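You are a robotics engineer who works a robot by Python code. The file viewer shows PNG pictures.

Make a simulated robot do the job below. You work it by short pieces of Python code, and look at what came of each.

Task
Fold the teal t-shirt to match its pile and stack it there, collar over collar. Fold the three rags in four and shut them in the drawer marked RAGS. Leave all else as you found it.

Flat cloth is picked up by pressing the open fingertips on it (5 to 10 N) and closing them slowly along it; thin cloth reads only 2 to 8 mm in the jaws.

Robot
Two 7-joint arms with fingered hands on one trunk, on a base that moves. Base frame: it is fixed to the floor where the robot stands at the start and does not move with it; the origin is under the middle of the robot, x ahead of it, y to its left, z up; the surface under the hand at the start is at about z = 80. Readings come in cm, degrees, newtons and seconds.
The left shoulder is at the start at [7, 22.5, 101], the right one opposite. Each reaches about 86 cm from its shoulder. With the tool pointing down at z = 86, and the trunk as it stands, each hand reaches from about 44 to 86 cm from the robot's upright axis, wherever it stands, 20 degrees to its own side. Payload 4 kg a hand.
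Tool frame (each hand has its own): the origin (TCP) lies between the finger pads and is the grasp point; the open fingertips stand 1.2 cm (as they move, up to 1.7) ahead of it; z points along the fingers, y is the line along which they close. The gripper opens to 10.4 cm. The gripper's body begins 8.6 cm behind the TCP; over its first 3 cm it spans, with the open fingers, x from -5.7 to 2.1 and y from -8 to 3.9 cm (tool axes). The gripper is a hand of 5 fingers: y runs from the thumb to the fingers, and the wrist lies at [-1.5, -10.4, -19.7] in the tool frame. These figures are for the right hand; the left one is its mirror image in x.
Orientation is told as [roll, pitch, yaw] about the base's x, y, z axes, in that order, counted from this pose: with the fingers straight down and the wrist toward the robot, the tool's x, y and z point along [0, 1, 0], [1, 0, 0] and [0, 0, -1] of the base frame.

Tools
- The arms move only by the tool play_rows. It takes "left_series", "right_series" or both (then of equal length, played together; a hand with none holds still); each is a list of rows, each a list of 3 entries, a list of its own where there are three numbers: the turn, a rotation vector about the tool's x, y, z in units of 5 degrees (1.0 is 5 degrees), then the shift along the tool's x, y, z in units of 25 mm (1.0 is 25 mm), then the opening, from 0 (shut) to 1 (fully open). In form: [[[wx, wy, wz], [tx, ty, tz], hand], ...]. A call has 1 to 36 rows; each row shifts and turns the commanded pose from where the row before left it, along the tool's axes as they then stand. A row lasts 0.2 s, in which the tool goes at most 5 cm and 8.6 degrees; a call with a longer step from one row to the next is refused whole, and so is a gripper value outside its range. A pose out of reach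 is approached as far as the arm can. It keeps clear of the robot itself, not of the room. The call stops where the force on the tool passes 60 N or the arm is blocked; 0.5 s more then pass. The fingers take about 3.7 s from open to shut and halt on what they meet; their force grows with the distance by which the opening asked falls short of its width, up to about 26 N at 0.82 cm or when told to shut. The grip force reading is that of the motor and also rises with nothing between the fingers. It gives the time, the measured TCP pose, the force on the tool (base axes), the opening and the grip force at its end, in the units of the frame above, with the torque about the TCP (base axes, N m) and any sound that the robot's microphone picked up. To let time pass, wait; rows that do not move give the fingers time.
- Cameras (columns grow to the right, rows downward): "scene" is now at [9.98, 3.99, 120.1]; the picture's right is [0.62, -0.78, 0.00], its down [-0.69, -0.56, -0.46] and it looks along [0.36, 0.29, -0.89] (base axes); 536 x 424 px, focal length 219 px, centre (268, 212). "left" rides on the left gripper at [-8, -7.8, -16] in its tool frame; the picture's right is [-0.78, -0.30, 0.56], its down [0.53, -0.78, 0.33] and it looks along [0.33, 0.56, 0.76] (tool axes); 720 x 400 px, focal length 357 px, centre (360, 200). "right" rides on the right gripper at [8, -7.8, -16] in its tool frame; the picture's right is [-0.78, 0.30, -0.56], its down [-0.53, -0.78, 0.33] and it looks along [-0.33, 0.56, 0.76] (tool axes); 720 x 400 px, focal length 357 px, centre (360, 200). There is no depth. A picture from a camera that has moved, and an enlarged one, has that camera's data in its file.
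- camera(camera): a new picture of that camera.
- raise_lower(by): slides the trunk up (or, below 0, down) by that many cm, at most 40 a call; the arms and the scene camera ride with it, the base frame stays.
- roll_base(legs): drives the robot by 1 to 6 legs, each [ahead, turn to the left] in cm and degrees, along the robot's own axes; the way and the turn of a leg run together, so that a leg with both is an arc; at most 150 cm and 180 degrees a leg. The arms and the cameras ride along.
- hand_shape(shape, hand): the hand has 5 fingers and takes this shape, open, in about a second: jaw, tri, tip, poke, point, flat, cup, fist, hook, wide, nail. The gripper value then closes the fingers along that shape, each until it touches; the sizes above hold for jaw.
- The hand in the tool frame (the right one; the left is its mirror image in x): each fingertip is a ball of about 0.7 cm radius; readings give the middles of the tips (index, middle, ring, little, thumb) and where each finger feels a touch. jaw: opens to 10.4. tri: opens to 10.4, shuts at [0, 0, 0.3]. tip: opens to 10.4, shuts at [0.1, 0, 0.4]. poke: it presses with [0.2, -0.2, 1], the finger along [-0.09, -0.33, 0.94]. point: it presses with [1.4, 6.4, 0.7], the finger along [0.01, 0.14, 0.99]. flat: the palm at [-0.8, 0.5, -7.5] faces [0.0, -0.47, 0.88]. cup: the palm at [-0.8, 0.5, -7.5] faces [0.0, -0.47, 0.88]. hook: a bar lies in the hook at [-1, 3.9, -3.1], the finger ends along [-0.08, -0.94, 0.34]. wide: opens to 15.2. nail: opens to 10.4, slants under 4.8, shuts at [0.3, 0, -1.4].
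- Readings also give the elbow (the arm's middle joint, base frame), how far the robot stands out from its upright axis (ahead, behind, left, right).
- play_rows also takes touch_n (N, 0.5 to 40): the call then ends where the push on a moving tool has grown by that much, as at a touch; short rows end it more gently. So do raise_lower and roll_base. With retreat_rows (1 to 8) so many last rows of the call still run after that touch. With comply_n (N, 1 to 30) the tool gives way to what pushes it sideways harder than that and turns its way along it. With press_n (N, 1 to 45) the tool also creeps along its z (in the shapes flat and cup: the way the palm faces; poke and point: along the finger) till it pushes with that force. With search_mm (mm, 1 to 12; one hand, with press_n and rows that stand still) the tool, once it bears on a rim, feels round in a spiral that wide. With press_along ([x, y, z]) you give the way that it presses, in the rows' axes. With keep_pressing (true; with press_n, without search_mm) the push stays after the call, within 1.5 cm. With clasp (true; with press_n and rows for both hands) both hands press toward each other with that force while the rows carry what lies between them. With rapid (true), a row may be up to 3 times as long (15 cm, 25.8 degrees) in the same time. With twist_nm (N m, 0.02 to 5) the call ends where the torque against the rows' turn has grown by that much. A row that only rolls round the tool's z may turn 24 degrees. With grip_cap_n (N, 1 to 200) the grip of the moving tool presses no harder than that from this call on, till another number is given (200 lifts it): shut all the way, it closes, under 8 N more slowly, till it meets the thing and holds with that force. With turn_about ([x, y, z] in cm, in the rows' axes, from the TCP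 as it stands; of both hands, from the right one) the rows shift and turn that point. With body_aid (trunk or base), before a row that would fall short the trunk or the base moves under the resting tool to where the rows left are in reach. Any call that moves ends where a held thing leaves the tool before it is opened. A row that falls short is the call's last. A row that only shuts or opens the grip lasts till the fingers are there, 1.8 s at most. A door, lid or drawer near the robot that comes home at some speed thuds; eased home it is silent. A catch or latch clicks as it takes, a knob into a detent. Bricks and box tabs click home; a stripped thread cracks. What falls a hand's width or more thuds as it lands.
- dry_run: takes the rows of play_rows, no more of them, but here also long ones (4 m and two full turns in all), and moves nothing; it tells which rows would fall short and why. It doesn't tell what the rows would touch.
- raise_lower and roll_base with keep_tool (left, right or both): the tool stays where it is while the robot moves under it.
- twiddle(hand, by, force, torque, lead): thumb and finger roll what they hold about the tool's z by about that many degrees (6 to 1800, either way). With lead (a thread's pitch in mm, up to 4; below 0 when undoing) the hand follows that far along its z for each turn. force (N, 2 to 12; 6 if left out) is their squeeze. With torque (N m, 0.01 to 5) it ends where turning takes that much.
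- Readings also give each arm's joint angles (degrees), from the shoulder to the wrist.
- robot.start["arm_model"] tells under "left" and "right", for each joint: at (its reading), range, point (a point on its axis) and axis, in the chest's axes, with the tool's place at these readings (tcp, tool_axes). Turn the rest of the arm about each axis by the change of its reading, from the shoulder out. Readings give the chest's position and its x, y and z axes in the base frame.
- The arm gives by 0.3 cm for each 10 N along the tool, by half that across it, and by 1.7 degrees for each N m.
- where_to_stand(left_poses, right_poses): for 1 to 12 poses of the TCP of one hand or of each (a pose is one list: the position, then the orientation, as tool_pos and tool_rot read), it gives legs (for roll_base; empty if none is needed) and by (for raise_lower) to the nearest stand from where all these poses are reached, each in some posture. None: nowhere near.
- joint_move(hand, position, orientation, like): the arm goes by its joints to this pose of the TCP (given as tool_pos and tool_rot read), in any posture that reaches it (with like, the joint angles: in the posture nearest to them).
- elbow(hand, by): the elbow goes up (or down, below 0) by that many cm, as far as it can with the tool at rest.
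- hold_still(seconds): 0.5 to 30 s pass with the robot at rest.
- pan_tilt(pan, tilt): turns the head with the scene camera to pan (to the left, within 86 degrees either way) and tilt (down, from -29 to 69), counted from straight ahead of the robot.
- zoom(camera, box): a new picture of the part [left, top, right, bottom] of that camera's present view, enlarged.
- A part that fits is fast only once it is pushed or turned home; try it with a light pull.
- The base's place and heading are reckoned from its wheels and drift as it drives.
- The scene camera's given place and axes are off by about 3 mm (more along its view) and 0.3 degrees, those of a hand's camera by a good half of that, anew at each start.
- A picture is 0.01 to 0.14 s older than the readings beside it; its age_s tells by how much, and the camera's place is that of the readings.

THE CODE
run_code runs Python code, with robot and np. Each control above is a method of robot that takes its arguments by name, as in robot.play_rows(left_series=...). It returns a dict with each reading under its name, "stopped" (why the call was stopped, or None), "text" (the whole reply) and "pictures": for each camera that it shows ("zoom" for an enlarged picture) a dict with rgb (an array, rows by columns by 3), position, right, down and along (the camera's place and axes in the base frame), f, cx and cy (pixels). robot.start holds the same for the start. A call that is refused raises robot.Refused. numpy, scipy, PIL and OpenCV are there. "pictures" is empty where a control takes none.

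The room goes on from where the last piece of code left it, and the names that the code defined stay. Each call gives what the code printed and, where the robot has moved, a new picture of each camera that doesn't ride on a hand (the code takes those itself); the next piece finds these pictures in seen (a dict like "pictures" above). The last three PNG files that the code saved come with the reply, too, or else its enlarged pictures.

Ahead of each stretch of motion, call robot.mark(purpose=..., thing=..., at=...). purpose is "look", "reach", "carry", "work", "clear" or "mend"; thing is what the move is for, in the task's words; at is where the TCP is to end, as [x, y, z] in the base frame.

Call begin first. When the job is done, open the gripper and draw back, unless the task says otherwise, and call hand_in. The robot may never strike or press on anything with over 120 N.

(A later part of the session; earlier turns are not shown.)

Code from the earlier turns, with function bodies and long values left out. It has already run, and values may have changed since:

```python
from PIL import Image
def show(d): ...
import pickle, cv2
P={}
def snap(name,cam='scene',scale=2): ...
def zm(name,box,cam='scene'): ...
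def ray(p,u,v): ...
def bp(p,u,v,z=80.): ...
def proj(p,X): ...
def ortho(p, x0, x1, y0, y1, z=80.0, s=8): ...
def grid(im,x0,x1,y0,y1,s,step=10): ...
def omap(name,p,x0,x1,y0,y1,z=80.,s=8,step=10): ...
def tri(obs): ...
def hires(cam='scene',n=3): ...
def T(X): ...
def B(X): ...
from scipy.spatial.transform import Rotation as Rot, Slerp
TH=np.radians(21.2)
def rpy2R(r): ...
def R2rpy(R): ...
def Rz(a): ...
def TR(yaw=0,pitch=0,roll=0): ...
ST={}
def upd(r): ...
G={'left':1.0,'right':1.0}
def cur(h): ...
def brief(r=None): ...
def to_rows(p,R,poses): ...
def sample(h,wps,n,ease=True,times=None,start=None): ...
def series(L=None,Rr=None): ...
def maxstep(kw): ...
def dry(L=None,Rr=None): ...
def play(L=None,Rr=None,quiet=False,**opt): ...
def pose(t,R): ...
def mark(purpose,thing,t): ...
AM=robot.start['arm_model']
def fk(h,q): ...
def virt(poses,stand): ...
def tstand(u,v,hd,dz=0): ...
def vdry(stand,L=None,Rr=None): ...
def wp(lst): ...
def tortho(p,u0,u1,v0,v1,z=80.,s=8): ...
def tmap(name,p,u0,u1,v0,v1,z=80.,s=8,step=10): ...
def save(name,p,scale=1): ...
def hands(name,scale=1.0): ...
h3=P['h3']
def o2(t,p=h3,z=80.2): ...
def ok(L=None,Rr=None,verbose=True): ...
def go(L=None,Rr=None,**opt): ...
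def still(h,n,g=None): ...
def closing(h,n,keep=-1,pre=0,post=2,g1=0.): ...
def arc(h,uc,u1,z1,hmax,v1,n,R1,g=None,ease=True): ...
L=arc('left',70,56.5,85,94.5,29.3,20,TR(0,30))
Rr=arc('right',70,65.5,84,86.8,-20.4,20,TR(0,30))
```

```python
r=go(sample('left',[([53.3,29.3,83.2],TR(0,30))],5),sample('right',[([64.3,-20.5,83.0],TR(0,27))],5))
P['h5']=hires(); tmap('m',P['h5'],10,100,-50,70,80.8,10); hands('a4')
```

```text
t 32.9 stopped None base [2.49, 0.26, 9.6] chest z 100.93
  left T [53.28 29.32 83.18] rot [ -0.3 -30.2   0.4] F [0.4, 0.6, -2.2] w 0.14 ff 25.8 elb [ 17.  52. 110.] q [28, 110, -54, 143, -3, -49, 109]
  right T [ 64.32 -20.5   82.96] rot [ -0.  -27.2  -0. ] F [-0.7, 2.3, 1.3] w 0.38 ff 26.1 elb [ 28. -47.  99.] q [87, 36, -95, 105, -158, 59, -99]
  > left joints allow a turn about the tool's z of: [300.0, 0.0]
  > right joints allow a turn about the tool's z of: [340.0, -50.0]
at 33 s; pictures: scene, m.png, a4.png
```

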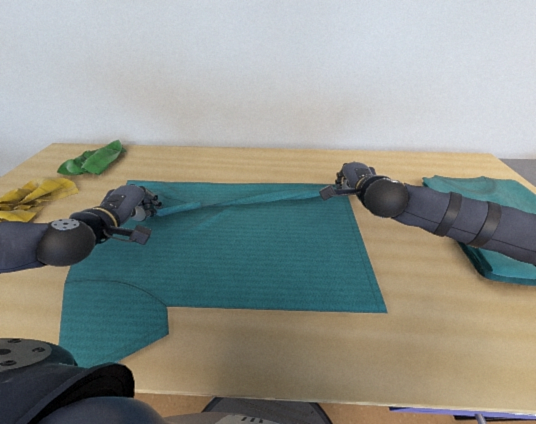

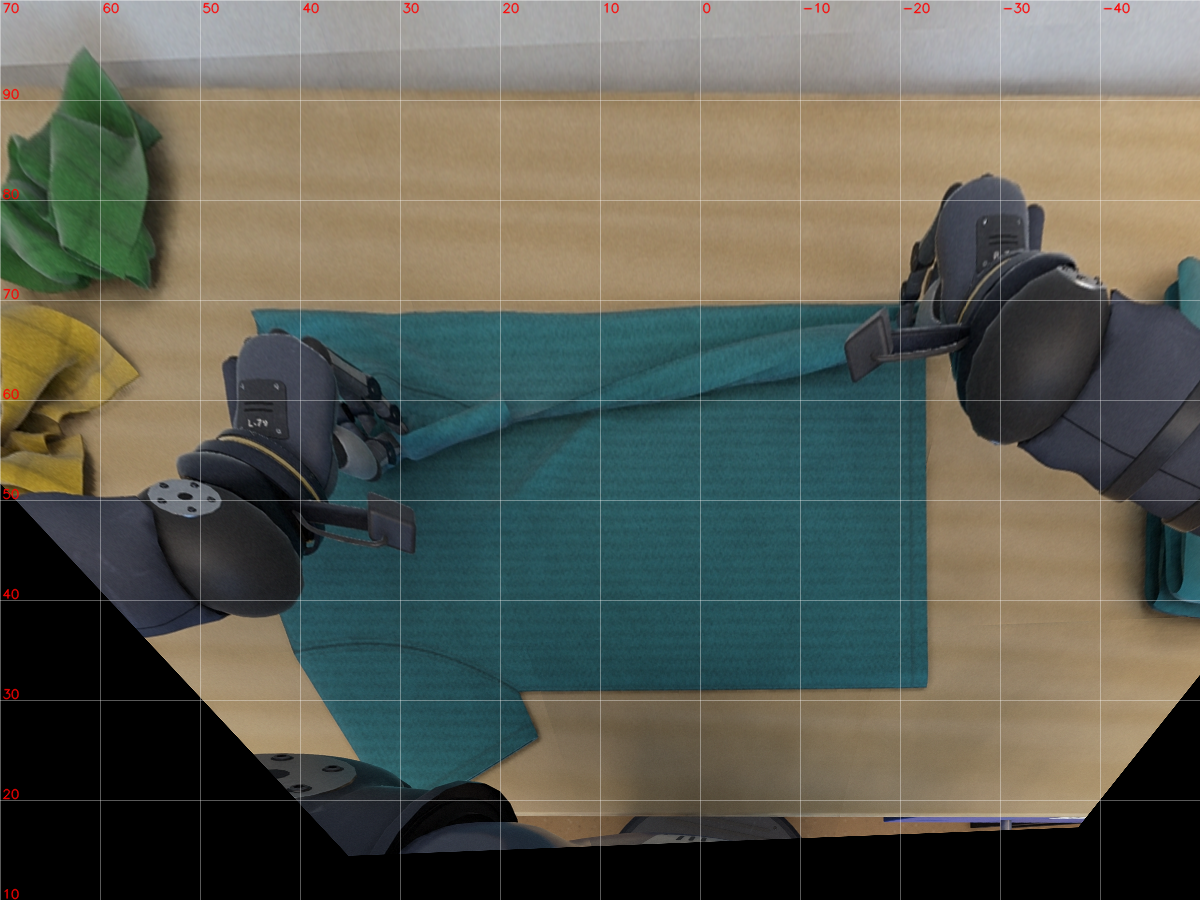

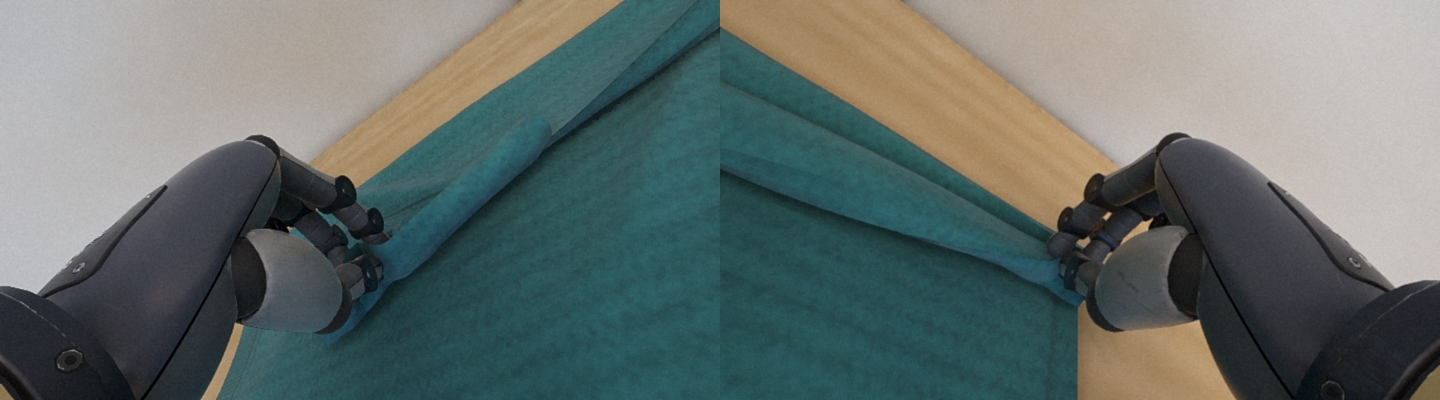

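```python
mark('clear','teal t-shirt',[53,30,94])
L=sample('left',[([53.0,29.3,83.6],None,.38),([52.5,29.5,88],TR(0,20),.4),([52,30,94],TR(0,0),.4)],16,ease=False,times=[7,11,16])
Rr=sample('right',[([63.8,-20.5,83.4],None,.38),([61.5,-20.5,88],TR(0,18),.4),([55,-21,94],TR(0,0),.4)],16,ease=False,times=[7,11,16])
r=go(L,Rr)
P['h6']=hires(); tmap('m',P['h6'],10,100,-50,70,80.8,10); hands('a5')
```

```text
t 38.0 stopped None base [2.49, 0.26, 9.6] chest z 100.93
  left T [52.03 30.07 93.96] rot [ 0.2  0.4 -0.4] F [-0.5, 0.1, -0.8] w 4.06 ff 0.0 elb [ 15.  42. 126.] q [12, 141, -17, 125, 108, -33, 41]
  right T [ 54.95 -20.99  94.05] rot [-0.2 -0.1 -0.1] F [-0.3, 1.3, 1.0] w 4.09 ff 0.1 elb [ 26. -47. 109.] q [107, 37, -88, 105, -105, 78, -121]
  > left joints allow a turn about the tool's z of: [200.0, -140.0]
  > right joints allow a turn about the tool's z of: [140.0, -30.0]
at 38 s; pictures: scene, m.png, a5.png
```

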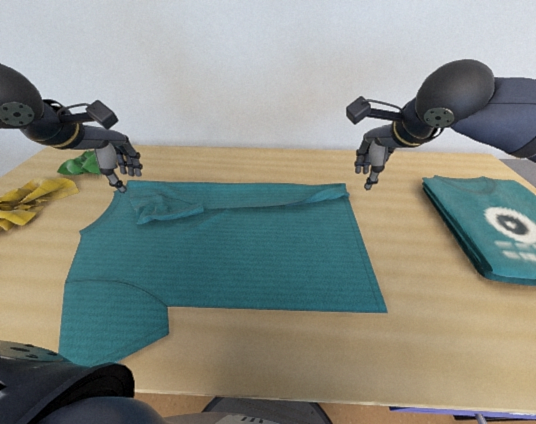

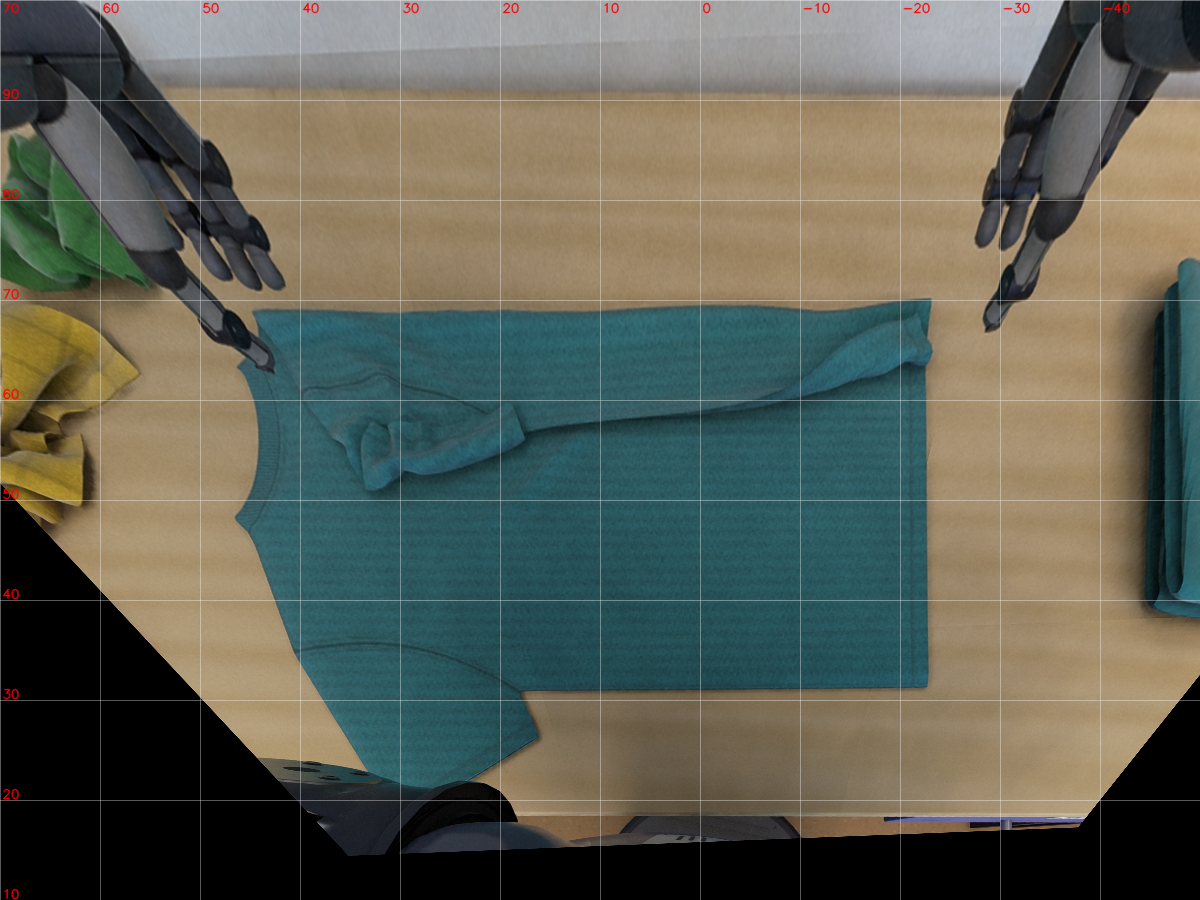

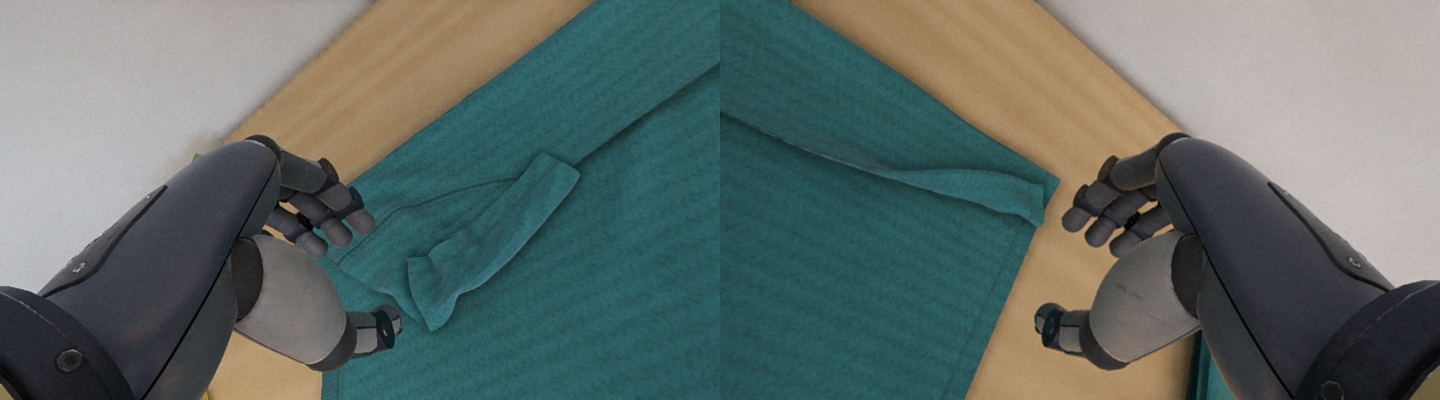

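```python
def bstate():
    b=ST['robot x, y, heading']; t=T([b[0],b[1],0]); return np.array([t[0],t[1],b[2]-np.degrees(TH)])
def simlegs(legs,s=None):
    u,v,hd=bstate() if s is None else s
    for d,a in legs:
        m=np.radians(hd+a/2); ch=d*(np.sinc(a/360)); u+=ch*np.cos(m); v+=ch*np.sin(m); hd+=a
    return np.array([u,v,hd])
legs=[[-11,-27],[-11,38.6]]
print(bstate(),simlegs(legs))
legs=[[-9,-28],[-7,0],[-6,39.6]]
print(simlegs(legs))
mark('reach','teal t-shirt, near sleeve and near hem corner',[23,29,81.5])
r=robot.roll_base(legs=legs); brief(r); print(bstate())
r=robot.pan_tilt(pan=-8,tilt=42); upd(r)
P['h7']=hires(); tmap('m',P['h7'],10,100,-90,70,80.5,9);
```

```text
[  2.42  -0.66 -11.6 ] [-17.64   7.53   0.  ]
[-16.55   9.65   0.  ]
t 42.6 stopped None base [-18.78, 3.29, 20.8] chest z 100.96
  left T [26.31 49.59 93.94] rot [ 0.1  0.1 11. ] F [0.4, 0.9, -1.5] w 4.06 ff 0.1 elb [-12.  53. 126.] q [12, 141, -17, 126, 107, -32, 41]
  right T [39.23  0.13 94.05] rot [-0.1  0.1 11.3] F [-0.8, 1.1, 0.7] w 4.09 ff 0.1 elb [ 17. -31. 109.] q [107, 37, -88, 105, -105, 78, -121]
[-16.32   9.86  -0.4 ]
at 44 s; pictures: scene, m.png
```

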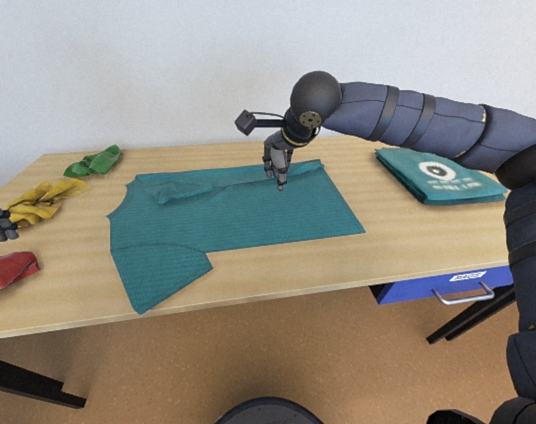

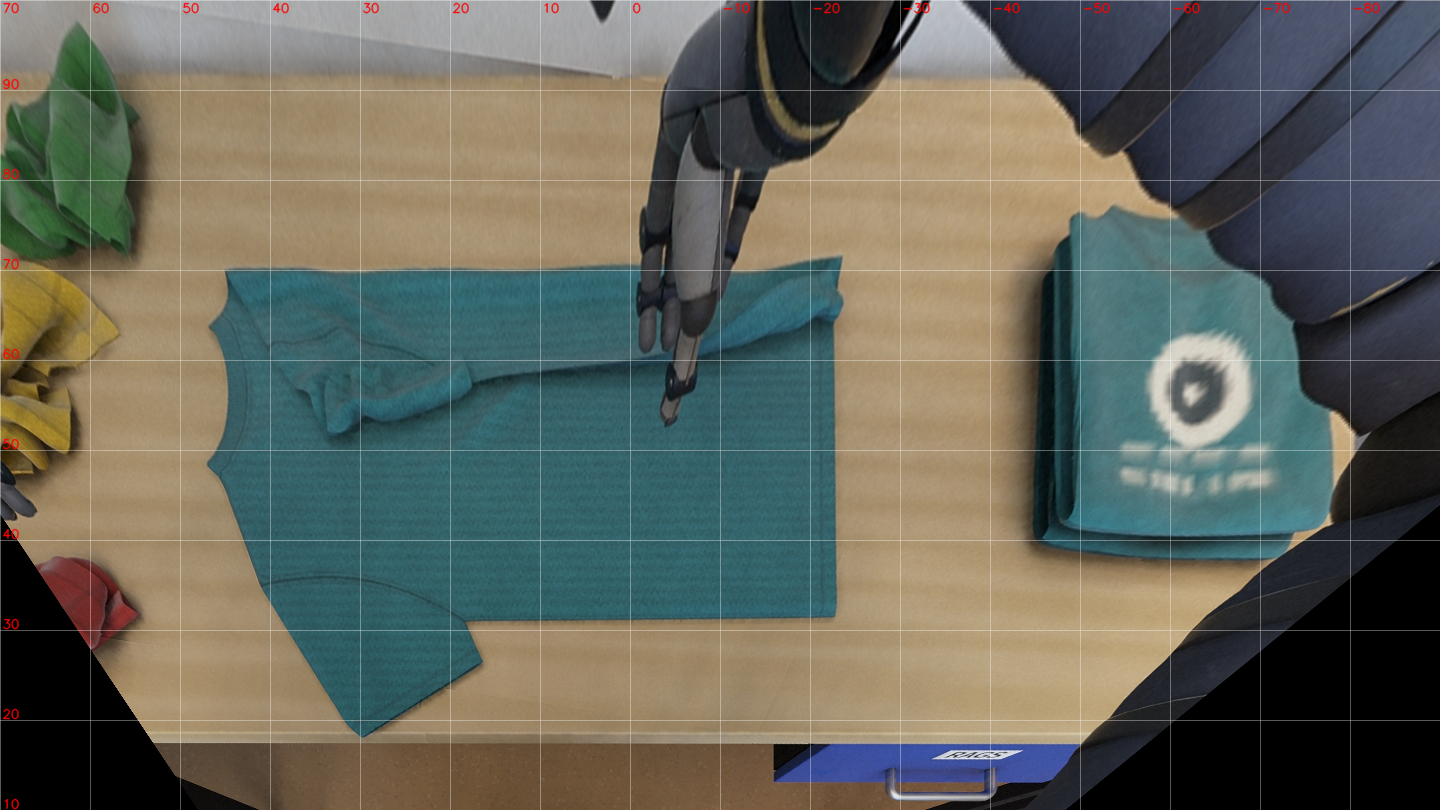

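```python
h7=P['h7']; zp=P['z_pile']
for nm,a,b,c in[('logo',[55.4,-62.5],[56.3,-62.4],(283,184)),('tip',[76.6,-53.75],[77.1,-53.8],(68,160))]:
    X,e=tri([o2(a,h3,80.2),o2(b,h7,80.5),(zp,*c)]); print(nm,T(X),e)
p=zm('z1',[365,130,520,225]);
tmap('m',p,30,80,-80,-38,83.2,16,5)
L=sample('left',[([23,30,88],TR(0),.3),([22.5,29,82],TR(0),.3)],12); Rr=sample('right',[([34,-18,88],TR(0),.3),([33.5,-20.3,82],TR(0),.3)],12)
print(ok(L,Rr))
def chain(h,segs):
    st=(*cur(h),G[h]); out=[]
    for wps,n in segs:
        s=sample(h,wps,n,start=st,ease=False); out+=s; st=s[-1]
    return out
for dz in (0,6,12):
  for pt in (0,-15):
    L=chain('left',[([([23,30,88],TR(0),.3),([22.5,29,81.2],TR(0),.3)],10),([([28,29,94],TR(0,pt/4)),([42,29,100],TR(0,pt/2)),([56,29,94],),([61,29,83],TR(0,pt))],20)])
    Rr=chain('right',[([([34,-18,88],TR(0),.3),([33.5,-20.3,81.2],TR(0),.3)],10),([([36,-20,87],TR(0,pt/4)),([42,-20,89],TR(0,pt/2)),([48,-20,87],),([51,-20,83],TR(0,pt))],20)])
    s=bstate(); print(dz,pt,vdry(tstand(*s,dz),L,Rr))
```

```text
logo [ 53.83 -60.02  82.09] [array([ 1.2, -2. ]), array([3.6, 0.8]), array([-3.1,  2.5])]
tip [ 75.99 -53.2   80.91] [array([ 1.2, -2.2]), array([1.3, 1.1]), array([-1.5,  1.8])]
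NOT OK ['left hand would fall short: row 8, 9, 10, 11 (row 8: joint 4 at its end (1 is at the shoulder); short by 0.8 cm and 1.0 degrees; the last pose is in reach with the trunk moved by -10.0 cm; with body_aid the robot looks for a place from which the rows are in reach)']
False
0 0 left hand would fall short: row 7, 8, 9, 10, 24, 25, 26, 27, 28, 30 (row 7: joint 4 at its end (1 is at the shoulder); short by 1.0 cm and 1.0 degrees; another posture of the arm reaches the last pose; with body_aid the robot looks for a place from which the rows are in reach)
0 -15 left hand would fall short: row 7, 8, 9, 10, 22, 23, 24, 25, 26, 27, 28, 29, 30 (row 7: joint 4 at its end (1 is at the shoulder); short by 1.0 cm and 1.0 degrees; no clear posture reaches the last pose from here; it does with the base 10.0 cm ahead and 0.0 to the left; it does with the tool turned by [27.0, -12.0, -5.0] degrees about the base axes; with body_aid the robot looks for a place from which the rows are in reach)
6 0 left hand would fall short: row 5, 6, 7, 8, 9, 10, 11, 12, 25, 26, 27, 28, 29, 30 (row 5: joint 4 at its end (1 is at the shoulder); short by 1.8 cm and 1.0 degrees; another posture of the arm reaches the last pose; with body_aid the robot looks for a place from which the rows are in reach)
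6 -15 left hand would fall short: row 5, 6, 7, 8, 9, 10, 11, 24, 25, 26, 27, 28, 29, 30 (row 5: joint 4 at its end (1 is at the shoulder); short by 1.8 cm and 1.0 degrees; no clear posture reaches the last pose from here; it does with the base 10.0 cm ahead and 0.0 to the left; it does with the tool turned by [27.0, -12.0, -5.0] degrees about the base axes; with body_aid the robot looks for a place from which the rows are in reach)
12 0 left hand would fall short: row 4, 5, 6, 7, 8, 9, 25, 26, 27, 28, 29, 30 (row 4: joint 4 at its end (1 is at the shoulder); short by 0.7 cm and 0.0 degrees; another posture of the arm reaches the last pose; with body_aid the robot looks for a place from which the rows are in reach)
12 -15 left hand would fall short: row 4, 5, 6, 7, 8, 9, 24, 25, 26, 27, 28, 29, 30 (row 4: joint 4 at its end (1 is at the shoulder); short by 0.7 cm and 0.0 degrees; no clear posture reaches the last pose from here; it does with the base 10.0 cm ahead and 0.0 to the left; it does with the tool turned by [27.0, -12.0, -5.0] degrees about the base axes; with body_aid the robot looks for a place from which the rows are in reach)
at 44 s; pictures: scene, z1.png, m.png
```

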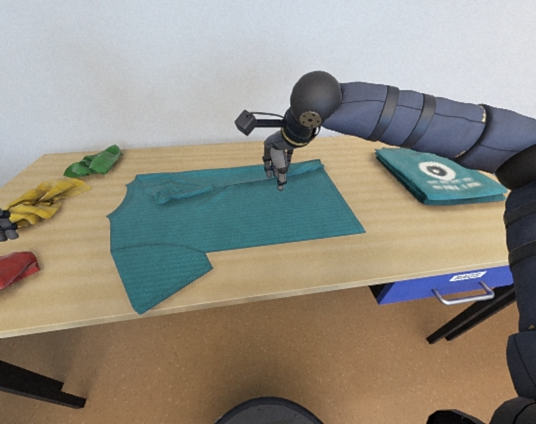

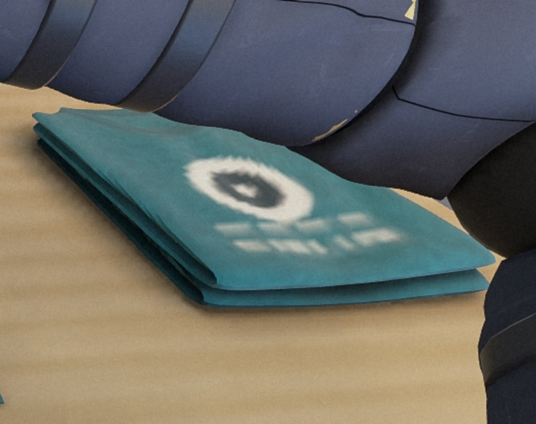

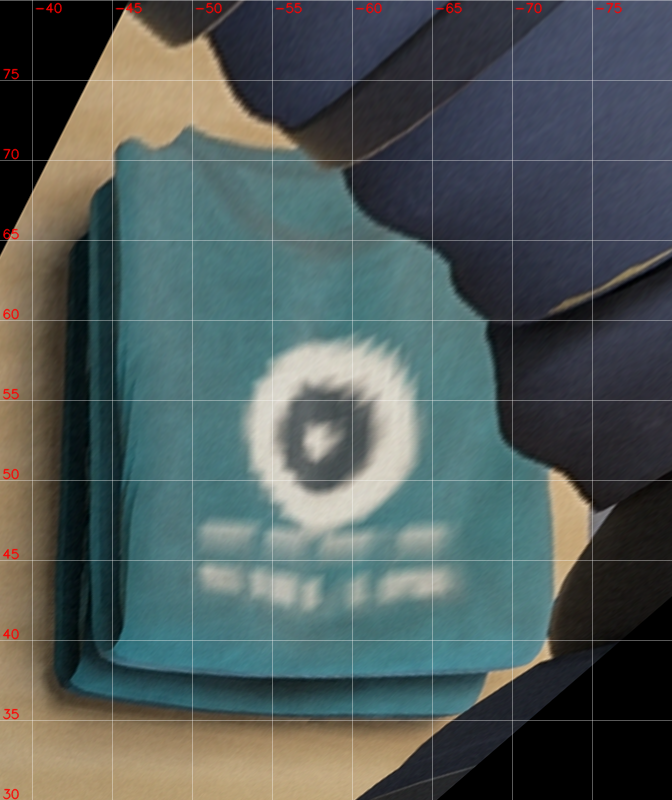

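```python
from scipy.optimize import least_squares
def chest(stand=None):
    if stand is None: return np.array(ST['chest position']),np.array(ST['chest axes']).T
    return np.array([stand[0],stand[1],ST['chest position'][2]+stand[3]]),Rz(stand[2])
def fkw(h,q,stand=None):
    c,A=chest(stand); p,R,pts,ax=fk(h,q); return A@p+c,A@R,pts@A.T+c
def ik(h,p,R,q0,fix=None,stand=None,w0=1e-3):
    lo,hi=np.array(AM[h]['range']).T
    def res(q):
        a,b,pts=fkw(h,q,stand); r=np.r_[a-p,np.degrees(Rot.from_matrix(b.T@R).as_rotvec())*.5,w0*(q-q0)]
        if fix is not None: r=np.r_[r,fix(q,pts)]
        return r
    s=least_squares(res,np.clip(q0,lo+1,hi-1),bounds=(lo,hi)); return s.x,np.linalg.norm(s.fun[:6])
q0=np.array(ST['left_joint angles'])
print(T(fkw('left',q0)[0]))
tp=B([25,26,87.5]); Rg=TR(20)
for q1 in (60,80,100):
    q,e=ik('left',tp,Rg,np.array([q1,55,80,125,100,-70,110.]),fix=lambda q,pts:[(q[0]-q1)*.05])
    print(q.round(0),round(e,2),'elbow',T(fkw('left',q)[2][3]))
    print(np.array([T(fkw('left',q0+(q-q0)*f)[0]) for f in np.linspace(0,1,6)]).round(0).tolist())
p=zm('z1',[100,230,230,325]); tmap('m',p,12,42,10,45,80.2,24,5);
```

```text
[26.36 49.52 93.96]
[-28. 147.  40. 140.  81. -62. 116.] 0.97 elbow [  5.48  48.85 125.33]
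[[26.0, 50.0, 94.0], [26.0, 45.0, 93.0], [26.0, 40.0, 91.0], [26.0, 36.0, 90.0], [25.0, 31.0, 89.0], [25.0, 27.0, 88.0]]
[-27. 147.  40. 140.  81. -62. 116.] 1.16 elbow [  5.13  48.87 125.53]
[[26.0, 50.0, 94.0], [26.0, 45.0, 93.0], [26.0, 40.0, 91.0], [26.0, 36.0, 90.0], [25.0, 31.0, 89.0], [25.0, 27.0, 88.0]]
[-26. 147.  39. 140.  81. -61. 116.] 1.36 elbow [  4.77  48.89 125.72]
[[26.0, 50.0, 94.0], [26.0, 45.0, 93.0], [26.0, 40.0, 91.0], [26.0, 36.0, 90.0], [25.0, 31.0, 89.0], [25.0, 27.0, 88.0]]
at 44 s; pictures: z1.png, m.png
```

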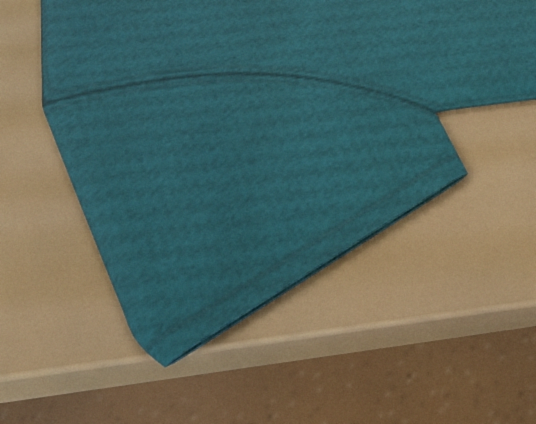

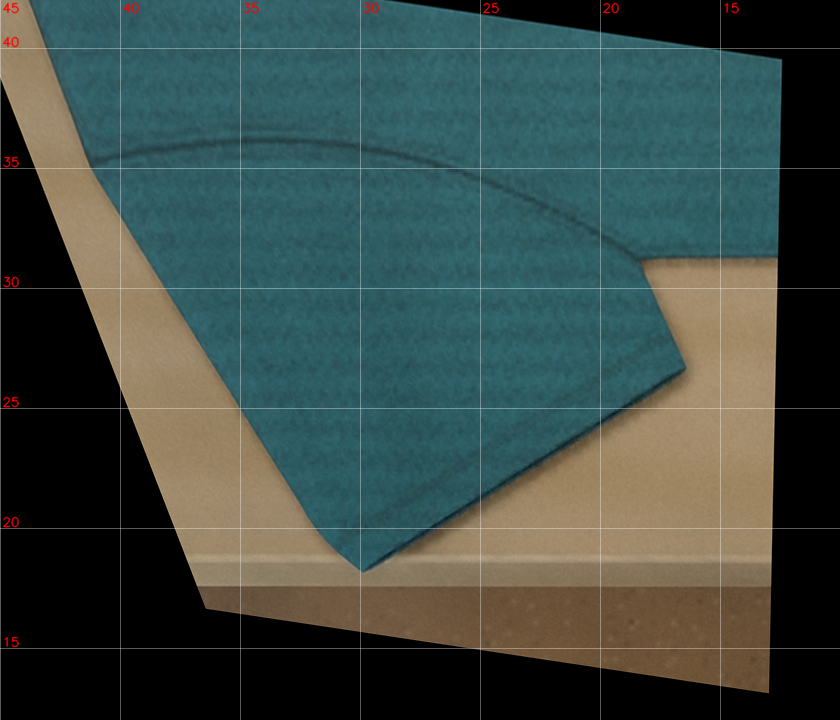

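```python
rng=np.random.default_rng(0)
def allik(h,p,R,stand=None,n=60):
    lo,hi=np.array(AM[h]['range']).T; out=[]
    for i in range(n):
        q0=rng.uniform(lo,hi); q,e=ik(h,p,R,q0,stand=stand,w0=1e-4)
        if e<.1 and not any(np.abs(q-o).max()<12 for o in out): out.append(q)
    out.sort(key=lambda q:fkw(h,q,stand)[2][3][2])
    return out
for tp,Rg,dz in (([25,26,87.5],TR(20),0),([24,26,81.3],TR(30),0),([24,26,81.3],TR(30),12)):
    print(tp,dz); s=tstand(*bstate(),dz)
    for q in allik('left',B(tp),Rg,s,40): print('  ',q.round(0),T(fkw('left',q,s)[2][3]).round(0))
```

```text
[25, 26, 87.5] 0
   [  87.   45.  -72.  139. -116.  115.  -77.] [ 16.  54. 100.]
   [  87.   45.  -72.  139.   64. -115.  103.] [ 16.  54. 100.]
   [ 100.   47.  -86.  139.   69. -106.  108.] [ 15.  55. 105.]
   [-66. 134.  80. 139.  72. -96. 111.] [ 13.  55. 111.]
   [ 135.   40. -122.  139. -103.   80.  -64.] [ 10.  52. 119.]
   [ -39.  143.   51.  139. -101.   74.  -63.] [  9.  51. 122.]
   [-33. 147.  45. 139.  80. -67. 118.] [  8.  49. 124.]
   [ 158.   21. -147.  139.   84.  -51.  121.] [  4.  43. 129.]
[24, 26, 81.3] 0
   [  85.   43.  -85.  140. -122.  115.  -60.] [17. 53. 99.]
   [  97.   42.  -97.  140.   62. -107.  125.] [ 16.  53. 104.]
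   [ 111.   40. -111.  140. -114.   97.  -50.] [ 16.  52. 110.]
   [ 112.   40. -112.  140.   66.  -96.  130.] [ 16.  52. 110.]
   [ 124.   35. -124.  140.   70.  -86.  134.] [ 15.  50. 116.]
   [-54. 147.  53. 140.  70. -83. 135.] [ 15.  49. 117.]
   [ -54.  147.   53.  140. -110.   83.  -45.] [ 15.  49. 117.]
   [ 137.   25. -137.  140.   73.  -70.  140.] [ 13.  45. 122.]
   [ 140.   22. -140.  140. -106.   66.  -39.] [ 12.  43. 124.]
[24, 26, 81.3] 12
   [   4.    5.  -26.  135.  154.  112. -138.] [-5. 34. 80.]
   [   6.   10.  -30.  135.  -22. -115.   49.] [-4. 37. 81.]
   [  -6.  -23.  -13.  135.  136.   94. -164.] [-11.  19.  83.]
   [ -6. -23. -13. 135. -44. -94.  16.] [-11.  19.  83.]
   [  48.   41.  -74.  135.   22. -115.  105.] [11. 52. 96.]
   [  48.   41.  -74.  135. -158.  115.  -75.] [11. 53. 96.]
   [  92.   37. -120.  135.   43.  -95.  136.] [ 18.  50. 113.]
   [  94.   36. -123.  135. -136.   94.  -42.] [ 19.  50. 114.]
   [ 106.   28. -135.  135.   48.  -84.  147.] [ 20.  46. 120.]
   [ 117.   15. -147.  135. -128.   71.  -22.] [ 20.  40. 126.]
at 44 s; pictures: none, as the robot has not moved
```

```python
for dz in (0,8,12):
    s=tstand(*bstate(),dz)
    qa,_=ik('left',*cur('left'),np.array(ST['left_joint angles']),stand=s,w0=1e-3)
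    for q1 in (95,110):
        q,e=ik('left',B([24,27.5,88]),TR(25),np.array([q1,40,-110,135,50,-95,130.]),fix=lambda q,pts:[(q[0]-q1)*.05],stand=s)
        print(dz,qa.round(0),q.round(0),round(e,2),'elbow',T(fkw('left',q,s)[2][3]).round(0))
        print('   ',np.array([T(fkw('left',qa+(q-qa)*f,s)[0]) for f in np.linspace(0,1,7)]).round(0).tolist())
    q,e=ik('left',B([22.8,27.4,81.2]),TR(25),q,stand=s); print('   grip',q.round(0),e.round(2))
    q,e=ik('left',B([61.8,27.4,82.5]),TR(-15),np.array([95,20,-100,60,80,-60,150.]),stand=s); print('   end',q.round(0),e.round(2))
```

```text
0 [ 12. 141. -17. 126. 107. -32.  42.] [  95.   48.  -78.  141.   70. -113.  110.] 0.0 elbow [ 15.  55. 103.]
    [[26.0, 50.0, 94.0], [23.0, 50.0, 90.0], [21.0, 46.0, 86.0], [21.0, 41.0, 83.0], [22.0, 35.0, 83.0], [23.0, 30.0, 84.0], [24.0, 27.0, 88.0]]
0 [ 12. 141. -17. 126. 107. -32.  42.] [ 110.   48.  -94.  141.   74. -103.  114.] 0.0 elbow [ 13.  55. 109.]
    [[26.0, 50.0, 94.0], [23.0, 50.0, 90.0], [22.0, 46.0, 86.0], [22.0, 39.0, 84.0], [22.0, 33.0, 84.0], [23.0, 29.0, 85.0], [24.0, 27.0, 88.0]]
   grip [  90.   48.  -89.  144.   58. -109.  116.] 0.31
   end [ 92.  20. -93.  41.  88. -53.   9.] 0.0
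8 [  6. 129. -20. 131.  76. -33.  64.] [  95.   48.  -98.  143.   56. -103.  118.] 0.0 elbow [ 14.  55. 111.]
    [[26.0, 50.0, 94.0], [24.0, 50.0, 90.0], [23.0, 46.0, 86.0], [23.0, 39.0, 84.0], [23.0, 33.0, 84.0], [23.0, 29.0, 85.0], [24.0, 27.0, 88.0]]
8 [  6. 129. -20. 131.  76. -33.  64.] [ 110.   45. -114.  143.   60.  -93.  124.] 0.0 elbow [ 14.  54. 117.]
    [[26.0, 50.0, 94.0], [24.0, 49.0, 90.0], [23.0, 44.0, 87.0], [23.0, 36.0, 85.0], [23.0, 30.0, 85.0], [23.0, 26.0, 86.0], [24.0, 27.0, 88.0]]
   grip [ 100.   42. -121.  142.   46.  -93.  131.] 0.0
   end [ 85.  19. -95.  39.  87. -46.   8.] 0.0
12 [  6. 118. -21. 131.  64. -40.  68.] [  95.   47. -108.  142.   49.  -98.  122.] 0.0 elbow [ 15.  55. 114.]
    [[26.0, 50.0, 94.0], [24.0, 48.0, 90.0], [24.0, 43.0, 87.0], [23.0, 37.0, 85.0], [23.0, 31.0, 85.0], [23.0, 28.0, 86.0], [24.0, 27.0, 88.0]]
12 [  6. 118. -21. 131.  64. -40.  68.] [ 110.   41. -124.  142.   53.  -88.  130.] 0.0 elbow [ 16.  53. 121.]
    [[26.0, 50.0, 94.0], [24.0, 47.0, 90.0], [24.0, 41.0, 87.0], [24.0, 33.0, 86.0], [23.0, 27.0, 86.0], [22.0, 25.0, 86.0], [24.0, 27.0, 88.0]]
   grip [  99.   38. -130.  139.   40.  -88.  137.] 0.0
   end [ 81.  17. -95.  35.  87. -42.   6.] 0.0
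at 44 s; pictures: none, as the robot has not moved
```

```python
r=robot.raise_lower(by=10,keep_tool='both'); brief(r)
q,e=ik('left',B([24.8,27.6,90.5]),TR(25),np.array([105,40,-110,135,50,-95,130.]),fix=lambda q,pts:[(q[0]-105)*.05]); print(q,e)
qa=np.array(ST['left_joint angles']); path=np.array([T(fkw('left',qa+(q-qa)*f)[0]) for f in np.linspace(0,1,9)]); print(path.round(0).tolist())
if path[:,2].min()>85.5 and e<.1:
    ps=pose([24.8,27.6,90.5],TR(25))
    r=robot.joint_move(hand='left',position=ps[:3],orientation=ps[3:],like=q.round(1).tolist()); brief(r)
```

```text
t 45.9 stopped None base [-18.78, 3.29, 20.8] chest z 110.74
  left T [26.38 49.57 93.85] rot [ 0.2  0.1 11. ] F [-0.7, 1.1, -0.1] w 4.06 ff 0.1 elb [ -7.  56. 134.] q [-1, 135, -22, 131, 68, -24, 76]
  right T [39.27  0.09 93.91] rot [-0.1  0.1 11.3] F [-1.4, 1.8, -0.4] w 4.09 ff 0.1 elb [ 17. -32. 114.] q [97, 38, -94, 109, -117, 71, -115]
[ 105.     47.66 -106.95  141.07   59.32  -96.43  118.7 ] 7.169722813716223e-05
[[26.0, 50.0, 94.0], [24.0, 51.0, 92.0], [23.0, 50.0, 89.0], [23.0, 45.0, 87.0], [24.0, 40.0, 86.0], [24.0, 34.0, 86.0], [24.0, 30.0, 86.0], [24.0, 27.0, 88.0], [25.0, 28.0, 90.0]]
t 49.9 stopped None base [-18.78, 3.29, 20.8] chest z 110.97
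  left T [24.78 27.58 90.52] rot [-0.2  0.1 25.2] F [0.3, 0.6, -2.4] w 4.06 ff 0.0 elb [ 14.  55. 115.] q [102, 48, -104, 141, 58, -98, 118]
  right T [39.27  0.09 94.04] rot [-0.1  0.1 11.3] F [-1.2, 1.3, 0.1] w 4.09 ff 0.1 elb [ 17. -32. 114.] q [97, 38, -94, 110, -118, 71, -115]
at 50 s; pictures: scene
```

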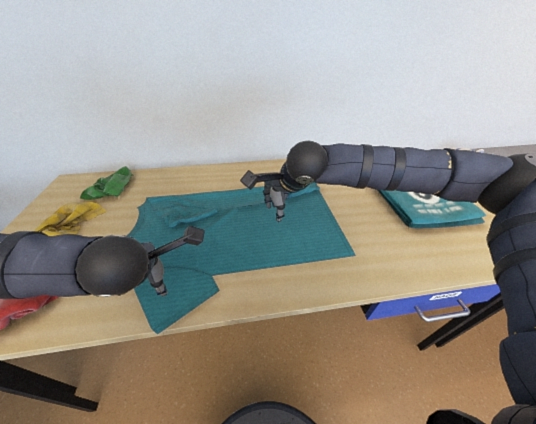

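```python
L=sample('left',[([24.2,27.6,86],TR(25),.33),([23.4,27.6,82.0],TR(25),.33)],10); Rr=sample('right',[([35.5,-17.5,87],TR(0),.33),([34.6,-20.6,82.0],TR(0),.33)],10)
r=go(L,Rr); hands('a6')
def tipsT(h):
    p,R=cur(h); return T(p+np.array(ST[h+'_fingertips'])@R.T)
print(tipsT('left'),tipsT('right'))
def handmap(name,h,z=80.2,r=9,s=36):
    p=robot.camera(camera=h)['pictures'][h]; t=T(cur(h)[0]); u0,u1,v0,v1=round(t[0])-r,round(t[0])+r,round(t[1])-r,round(t[1])+r
    im=grid(tortho(p,u0,u1,v0,v1,z,s),u0,u1,v0,v1,s,2)
    for i,q in enumerate(tipsT(h)):
        if i!=3: cv2.circle(im,(int((v1-q[1])*s),int((u1-q[0])*s)),int(.7*s),(255,255,0),1,cv2.LINE_AA)
    if name: Image.fromarray(im).save(name+'.png')
    return im
def handmaps(name,z=80.2,**k): Image.fromarray(np.hstack([handmap(None,'left',z,**k),handmap(None,'right',z,**k)])).save(name+'.png')
handmaps('hm')
```

```text
t 52.3 stopped None base [-18.78, 3.29, 20.8] chest z 110.87
  left T [23.43 27.64 81.99] rot [ 0.3 -0.1 24.7] F [-0.1, -0.2, 0.7] w 3.53 ff 0.1 elb [ 15.  54. 110.] q [91, 46, -114, 140, 41, -96, 124]
  right T [ 34.58 -20.6   81.98] rot [ 0.2 -0.2  0.2] F [-0.7, 1.5, 0.8] w 3.53 ff 0.1 elb [  3. -43. 110.] q [86, 71, -103, 118, -133, 54, -117]
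  > left joints allow a turn about the tool's z of: [80.0, -50.0]
  > right joints allow a turn about the tool's z of: [320.0, -30.0]
[[25.85 28.12 81.69]
 [25.16 29.66 81.56]
 [24.62 31.17 81.97]
 [24.12 32.67 83.21]
 [21.11 26.61 81.68]] [[ 36.98 -19.97  81.58]
 [ 36.98 -21.7   81.59]
 [ 37.05 -23.25  82.  ]
 [ 37.25 -24.84  83.2 ]
 [ 31.97 -20.6   81.7 ]]
at 52 s; pictures: scene, a6.png, hm.png
```

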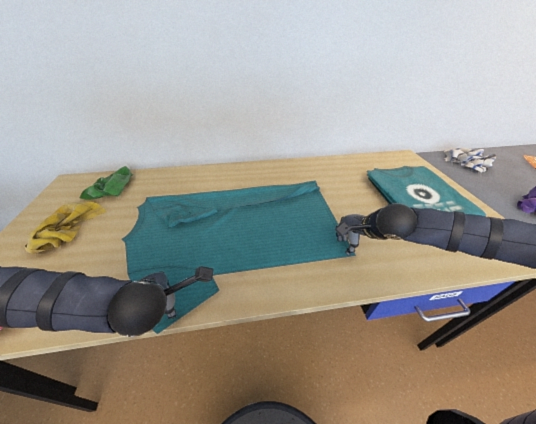

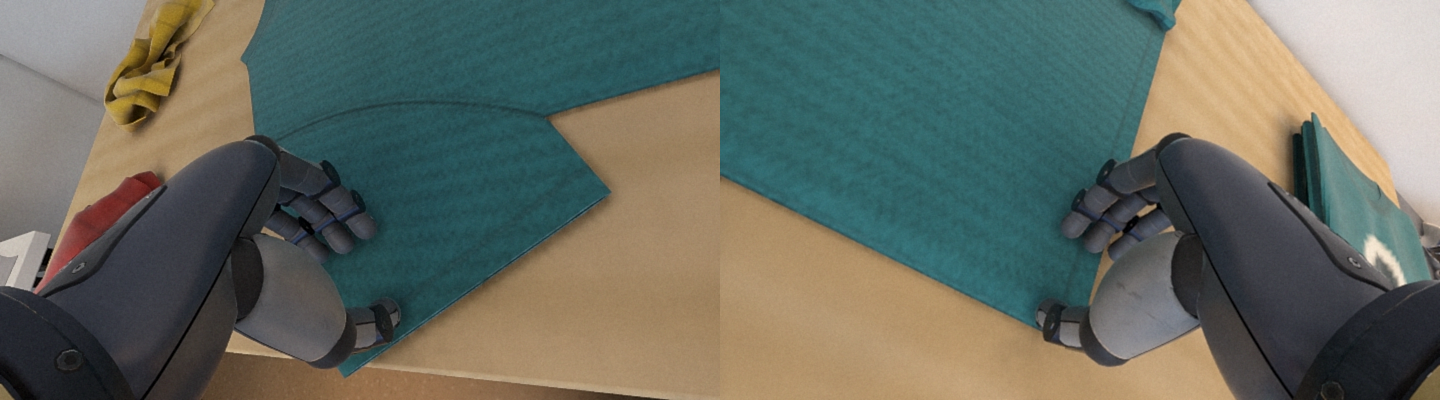

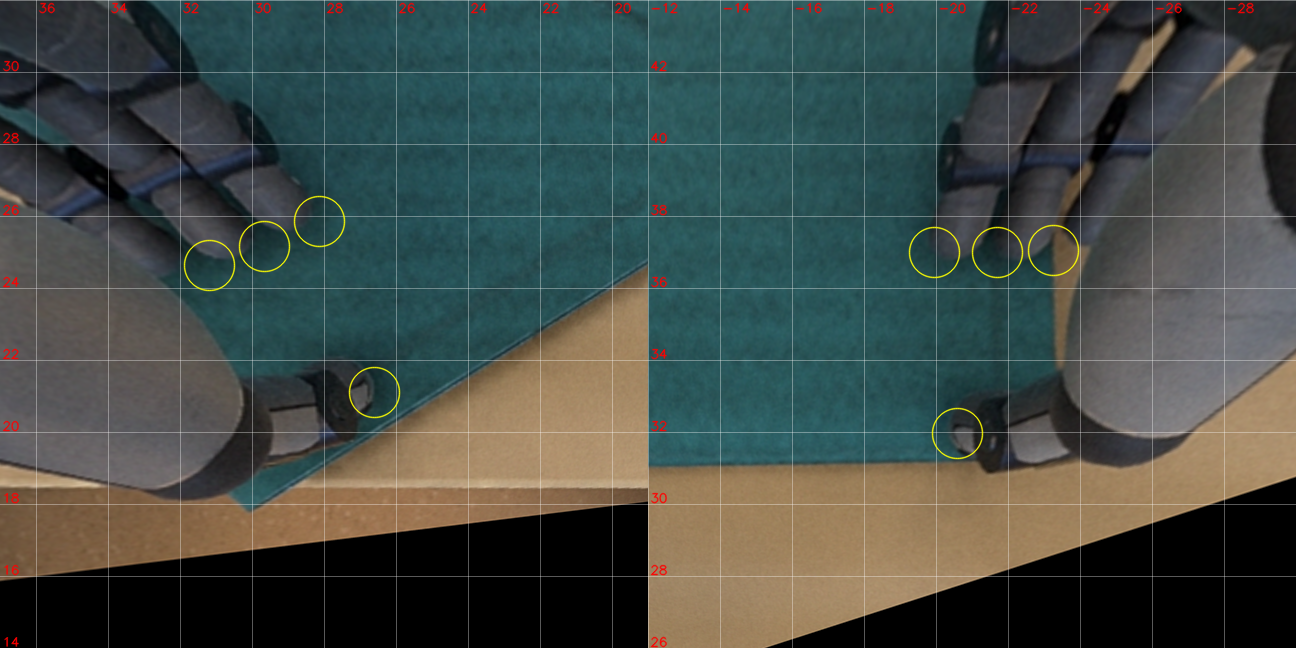

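```python
def pinch(hs,n1=4,gmid=.17,F=8,pre=5,quiet=False):
    def S(f): return dict(L=f('left') if 'left' in hs else None,Rr=f('right') if 'right' in hs else None)
    play(**S(lambda h:still(h,pre)),press_n=F,keep_pressing=True,quiet=True)
    print('pressed',[(h,ST[h+'_tool_pos'][2],ST[h+'_force']) for h in hs])
    play(**S(lambda h:closing(h,n1,0,post=0,g1=gmid)),press_n=F,keep_pressing=True,quiet=True)
    print('half',[(h,ST[h+'_tool_pos'][2],ST[h+'_gripper_width'],ST[h+'_force']) for h in hs])
    r=play(**S(lambda h:closing(h,3,0,post=2,g1=0)),press_n=F,quiet=quiet)
    for h in hs: print(h,ST[h+'_fingertips'])
    return r
r=pinch(['left','right'])
hands('a7')
P['h8']=hires(); tmap('m',P['h8'],10,90,-40,60,80.5,11);
```

```text
pressed [('left', 81.35, [-0.5, 0.6, 9.1]), ('right', 81.28, [-0.4, 1.4, 9.4])]
half [('left', 81.25, 1.58, [-0.3, -0.3, 7.3]), ('right', 81.21, 1.72, [1.1, 1.9, 6.8])]
t 57.8 stopped None base [-18.78, 3.29, 20.8] chest z 110.88
  left T [23.47 27.66 81.29] rot [ 0.1 -0.5 24.8] F [0.5, 1.0, 9.0] w 0.88 ff 26.1 elb [ 15.  54. 110.] q [89, 46, -114, 140, 39, -96, 125]
  right T [ 34.63 -20.51  81.23] rot [ 0.2 -0.8  0.3] F [-0.5, 3.7, 8.4] w 0.79 ff 26.0 elb [  3. -43. 109.] q [84, 70, -103, 118, -135, 53, -116]
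  > left_mean force: [0.48, 0.6, 7.86]
  > right_mean force: [0.15, 2.86, 7.82]
  > left joints allow a turn about the tool's z of: [80.0, -50.0]
  > right joints allow a turn about the tool's z of: [320.0, -30.0]
left [[-0.64, 1.2, 0.34], [1.11, 1.11, 0.31], [2.71, 0.74, 0.06], [4.26, 0.92, -1.16], [-0.13, -0.25, 0.03]]
right [[0.5, 1.23, 0.27], [-1.04, 1.09, 0.33], [-2.69, 0.67, -0.03], [-4.27, 0.85, -1.15], [0.11, -0.21, 0.05]]
at 58 s; pictures: scene, a7.png, m.png
```

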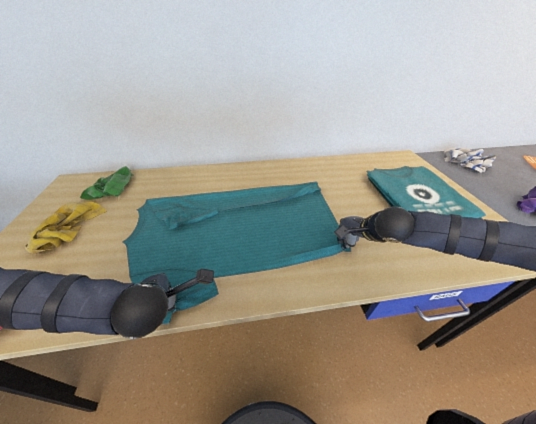

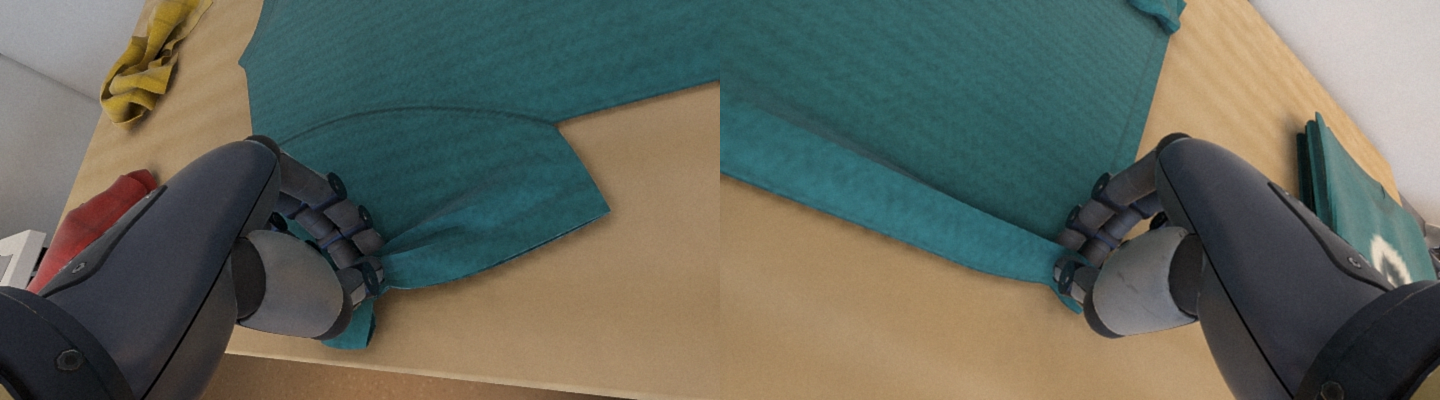

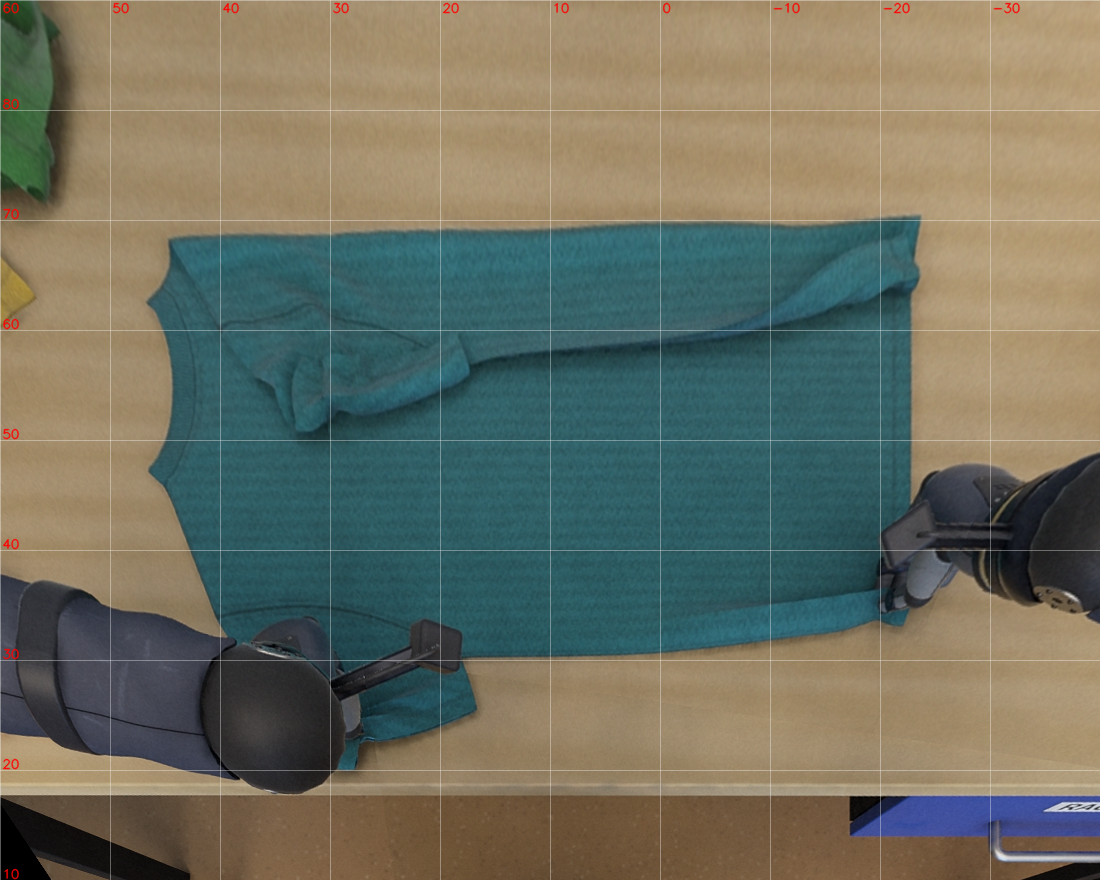

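```python
mark('work','teal t-shirt, fold near side',[58,28.3,83])
L=arc('left',41.3,57.3,83.6,96.5,28.3,24,TR(-12)); Rr=arc('right',42.2,47.8,83.0,87,-20.5,24,TR(0))
r=go(L,Rr)
P['h9']=hires(); tmap('m',P['h9'],10,90,-40,60,80.8,11); hands('a8')
```

```text
t 63.2 stopped None base [-18.78, 3.29, 20.8] chest z 110.99
  left T [57.32 28.3  83.  ] rot [  0.    0.5 -12.1] F [-1.5, -1.0, 0.7] w 0.45 ff 25.8 elb [ 21.  46. 109.] q [86, 29, -99, 60, 76, -45, 27]
  right T [ 47.79 -20.68  82.32] rot [-0.1  0.4 -0.4] F [-1.1, 2.1, 1.1] w 0.57 ff 26.1 elb [ 12. -38. 109.] q [85, 52, -98, 88, -120, 50, -132]
  > left joints allow a turn about the tool's z of: [50.0, -80.0]
  > right joints allow a turn about the tool's z of: [130.0, -20.0]
at 64 s; pictures: scene, m.png, a8.png
```

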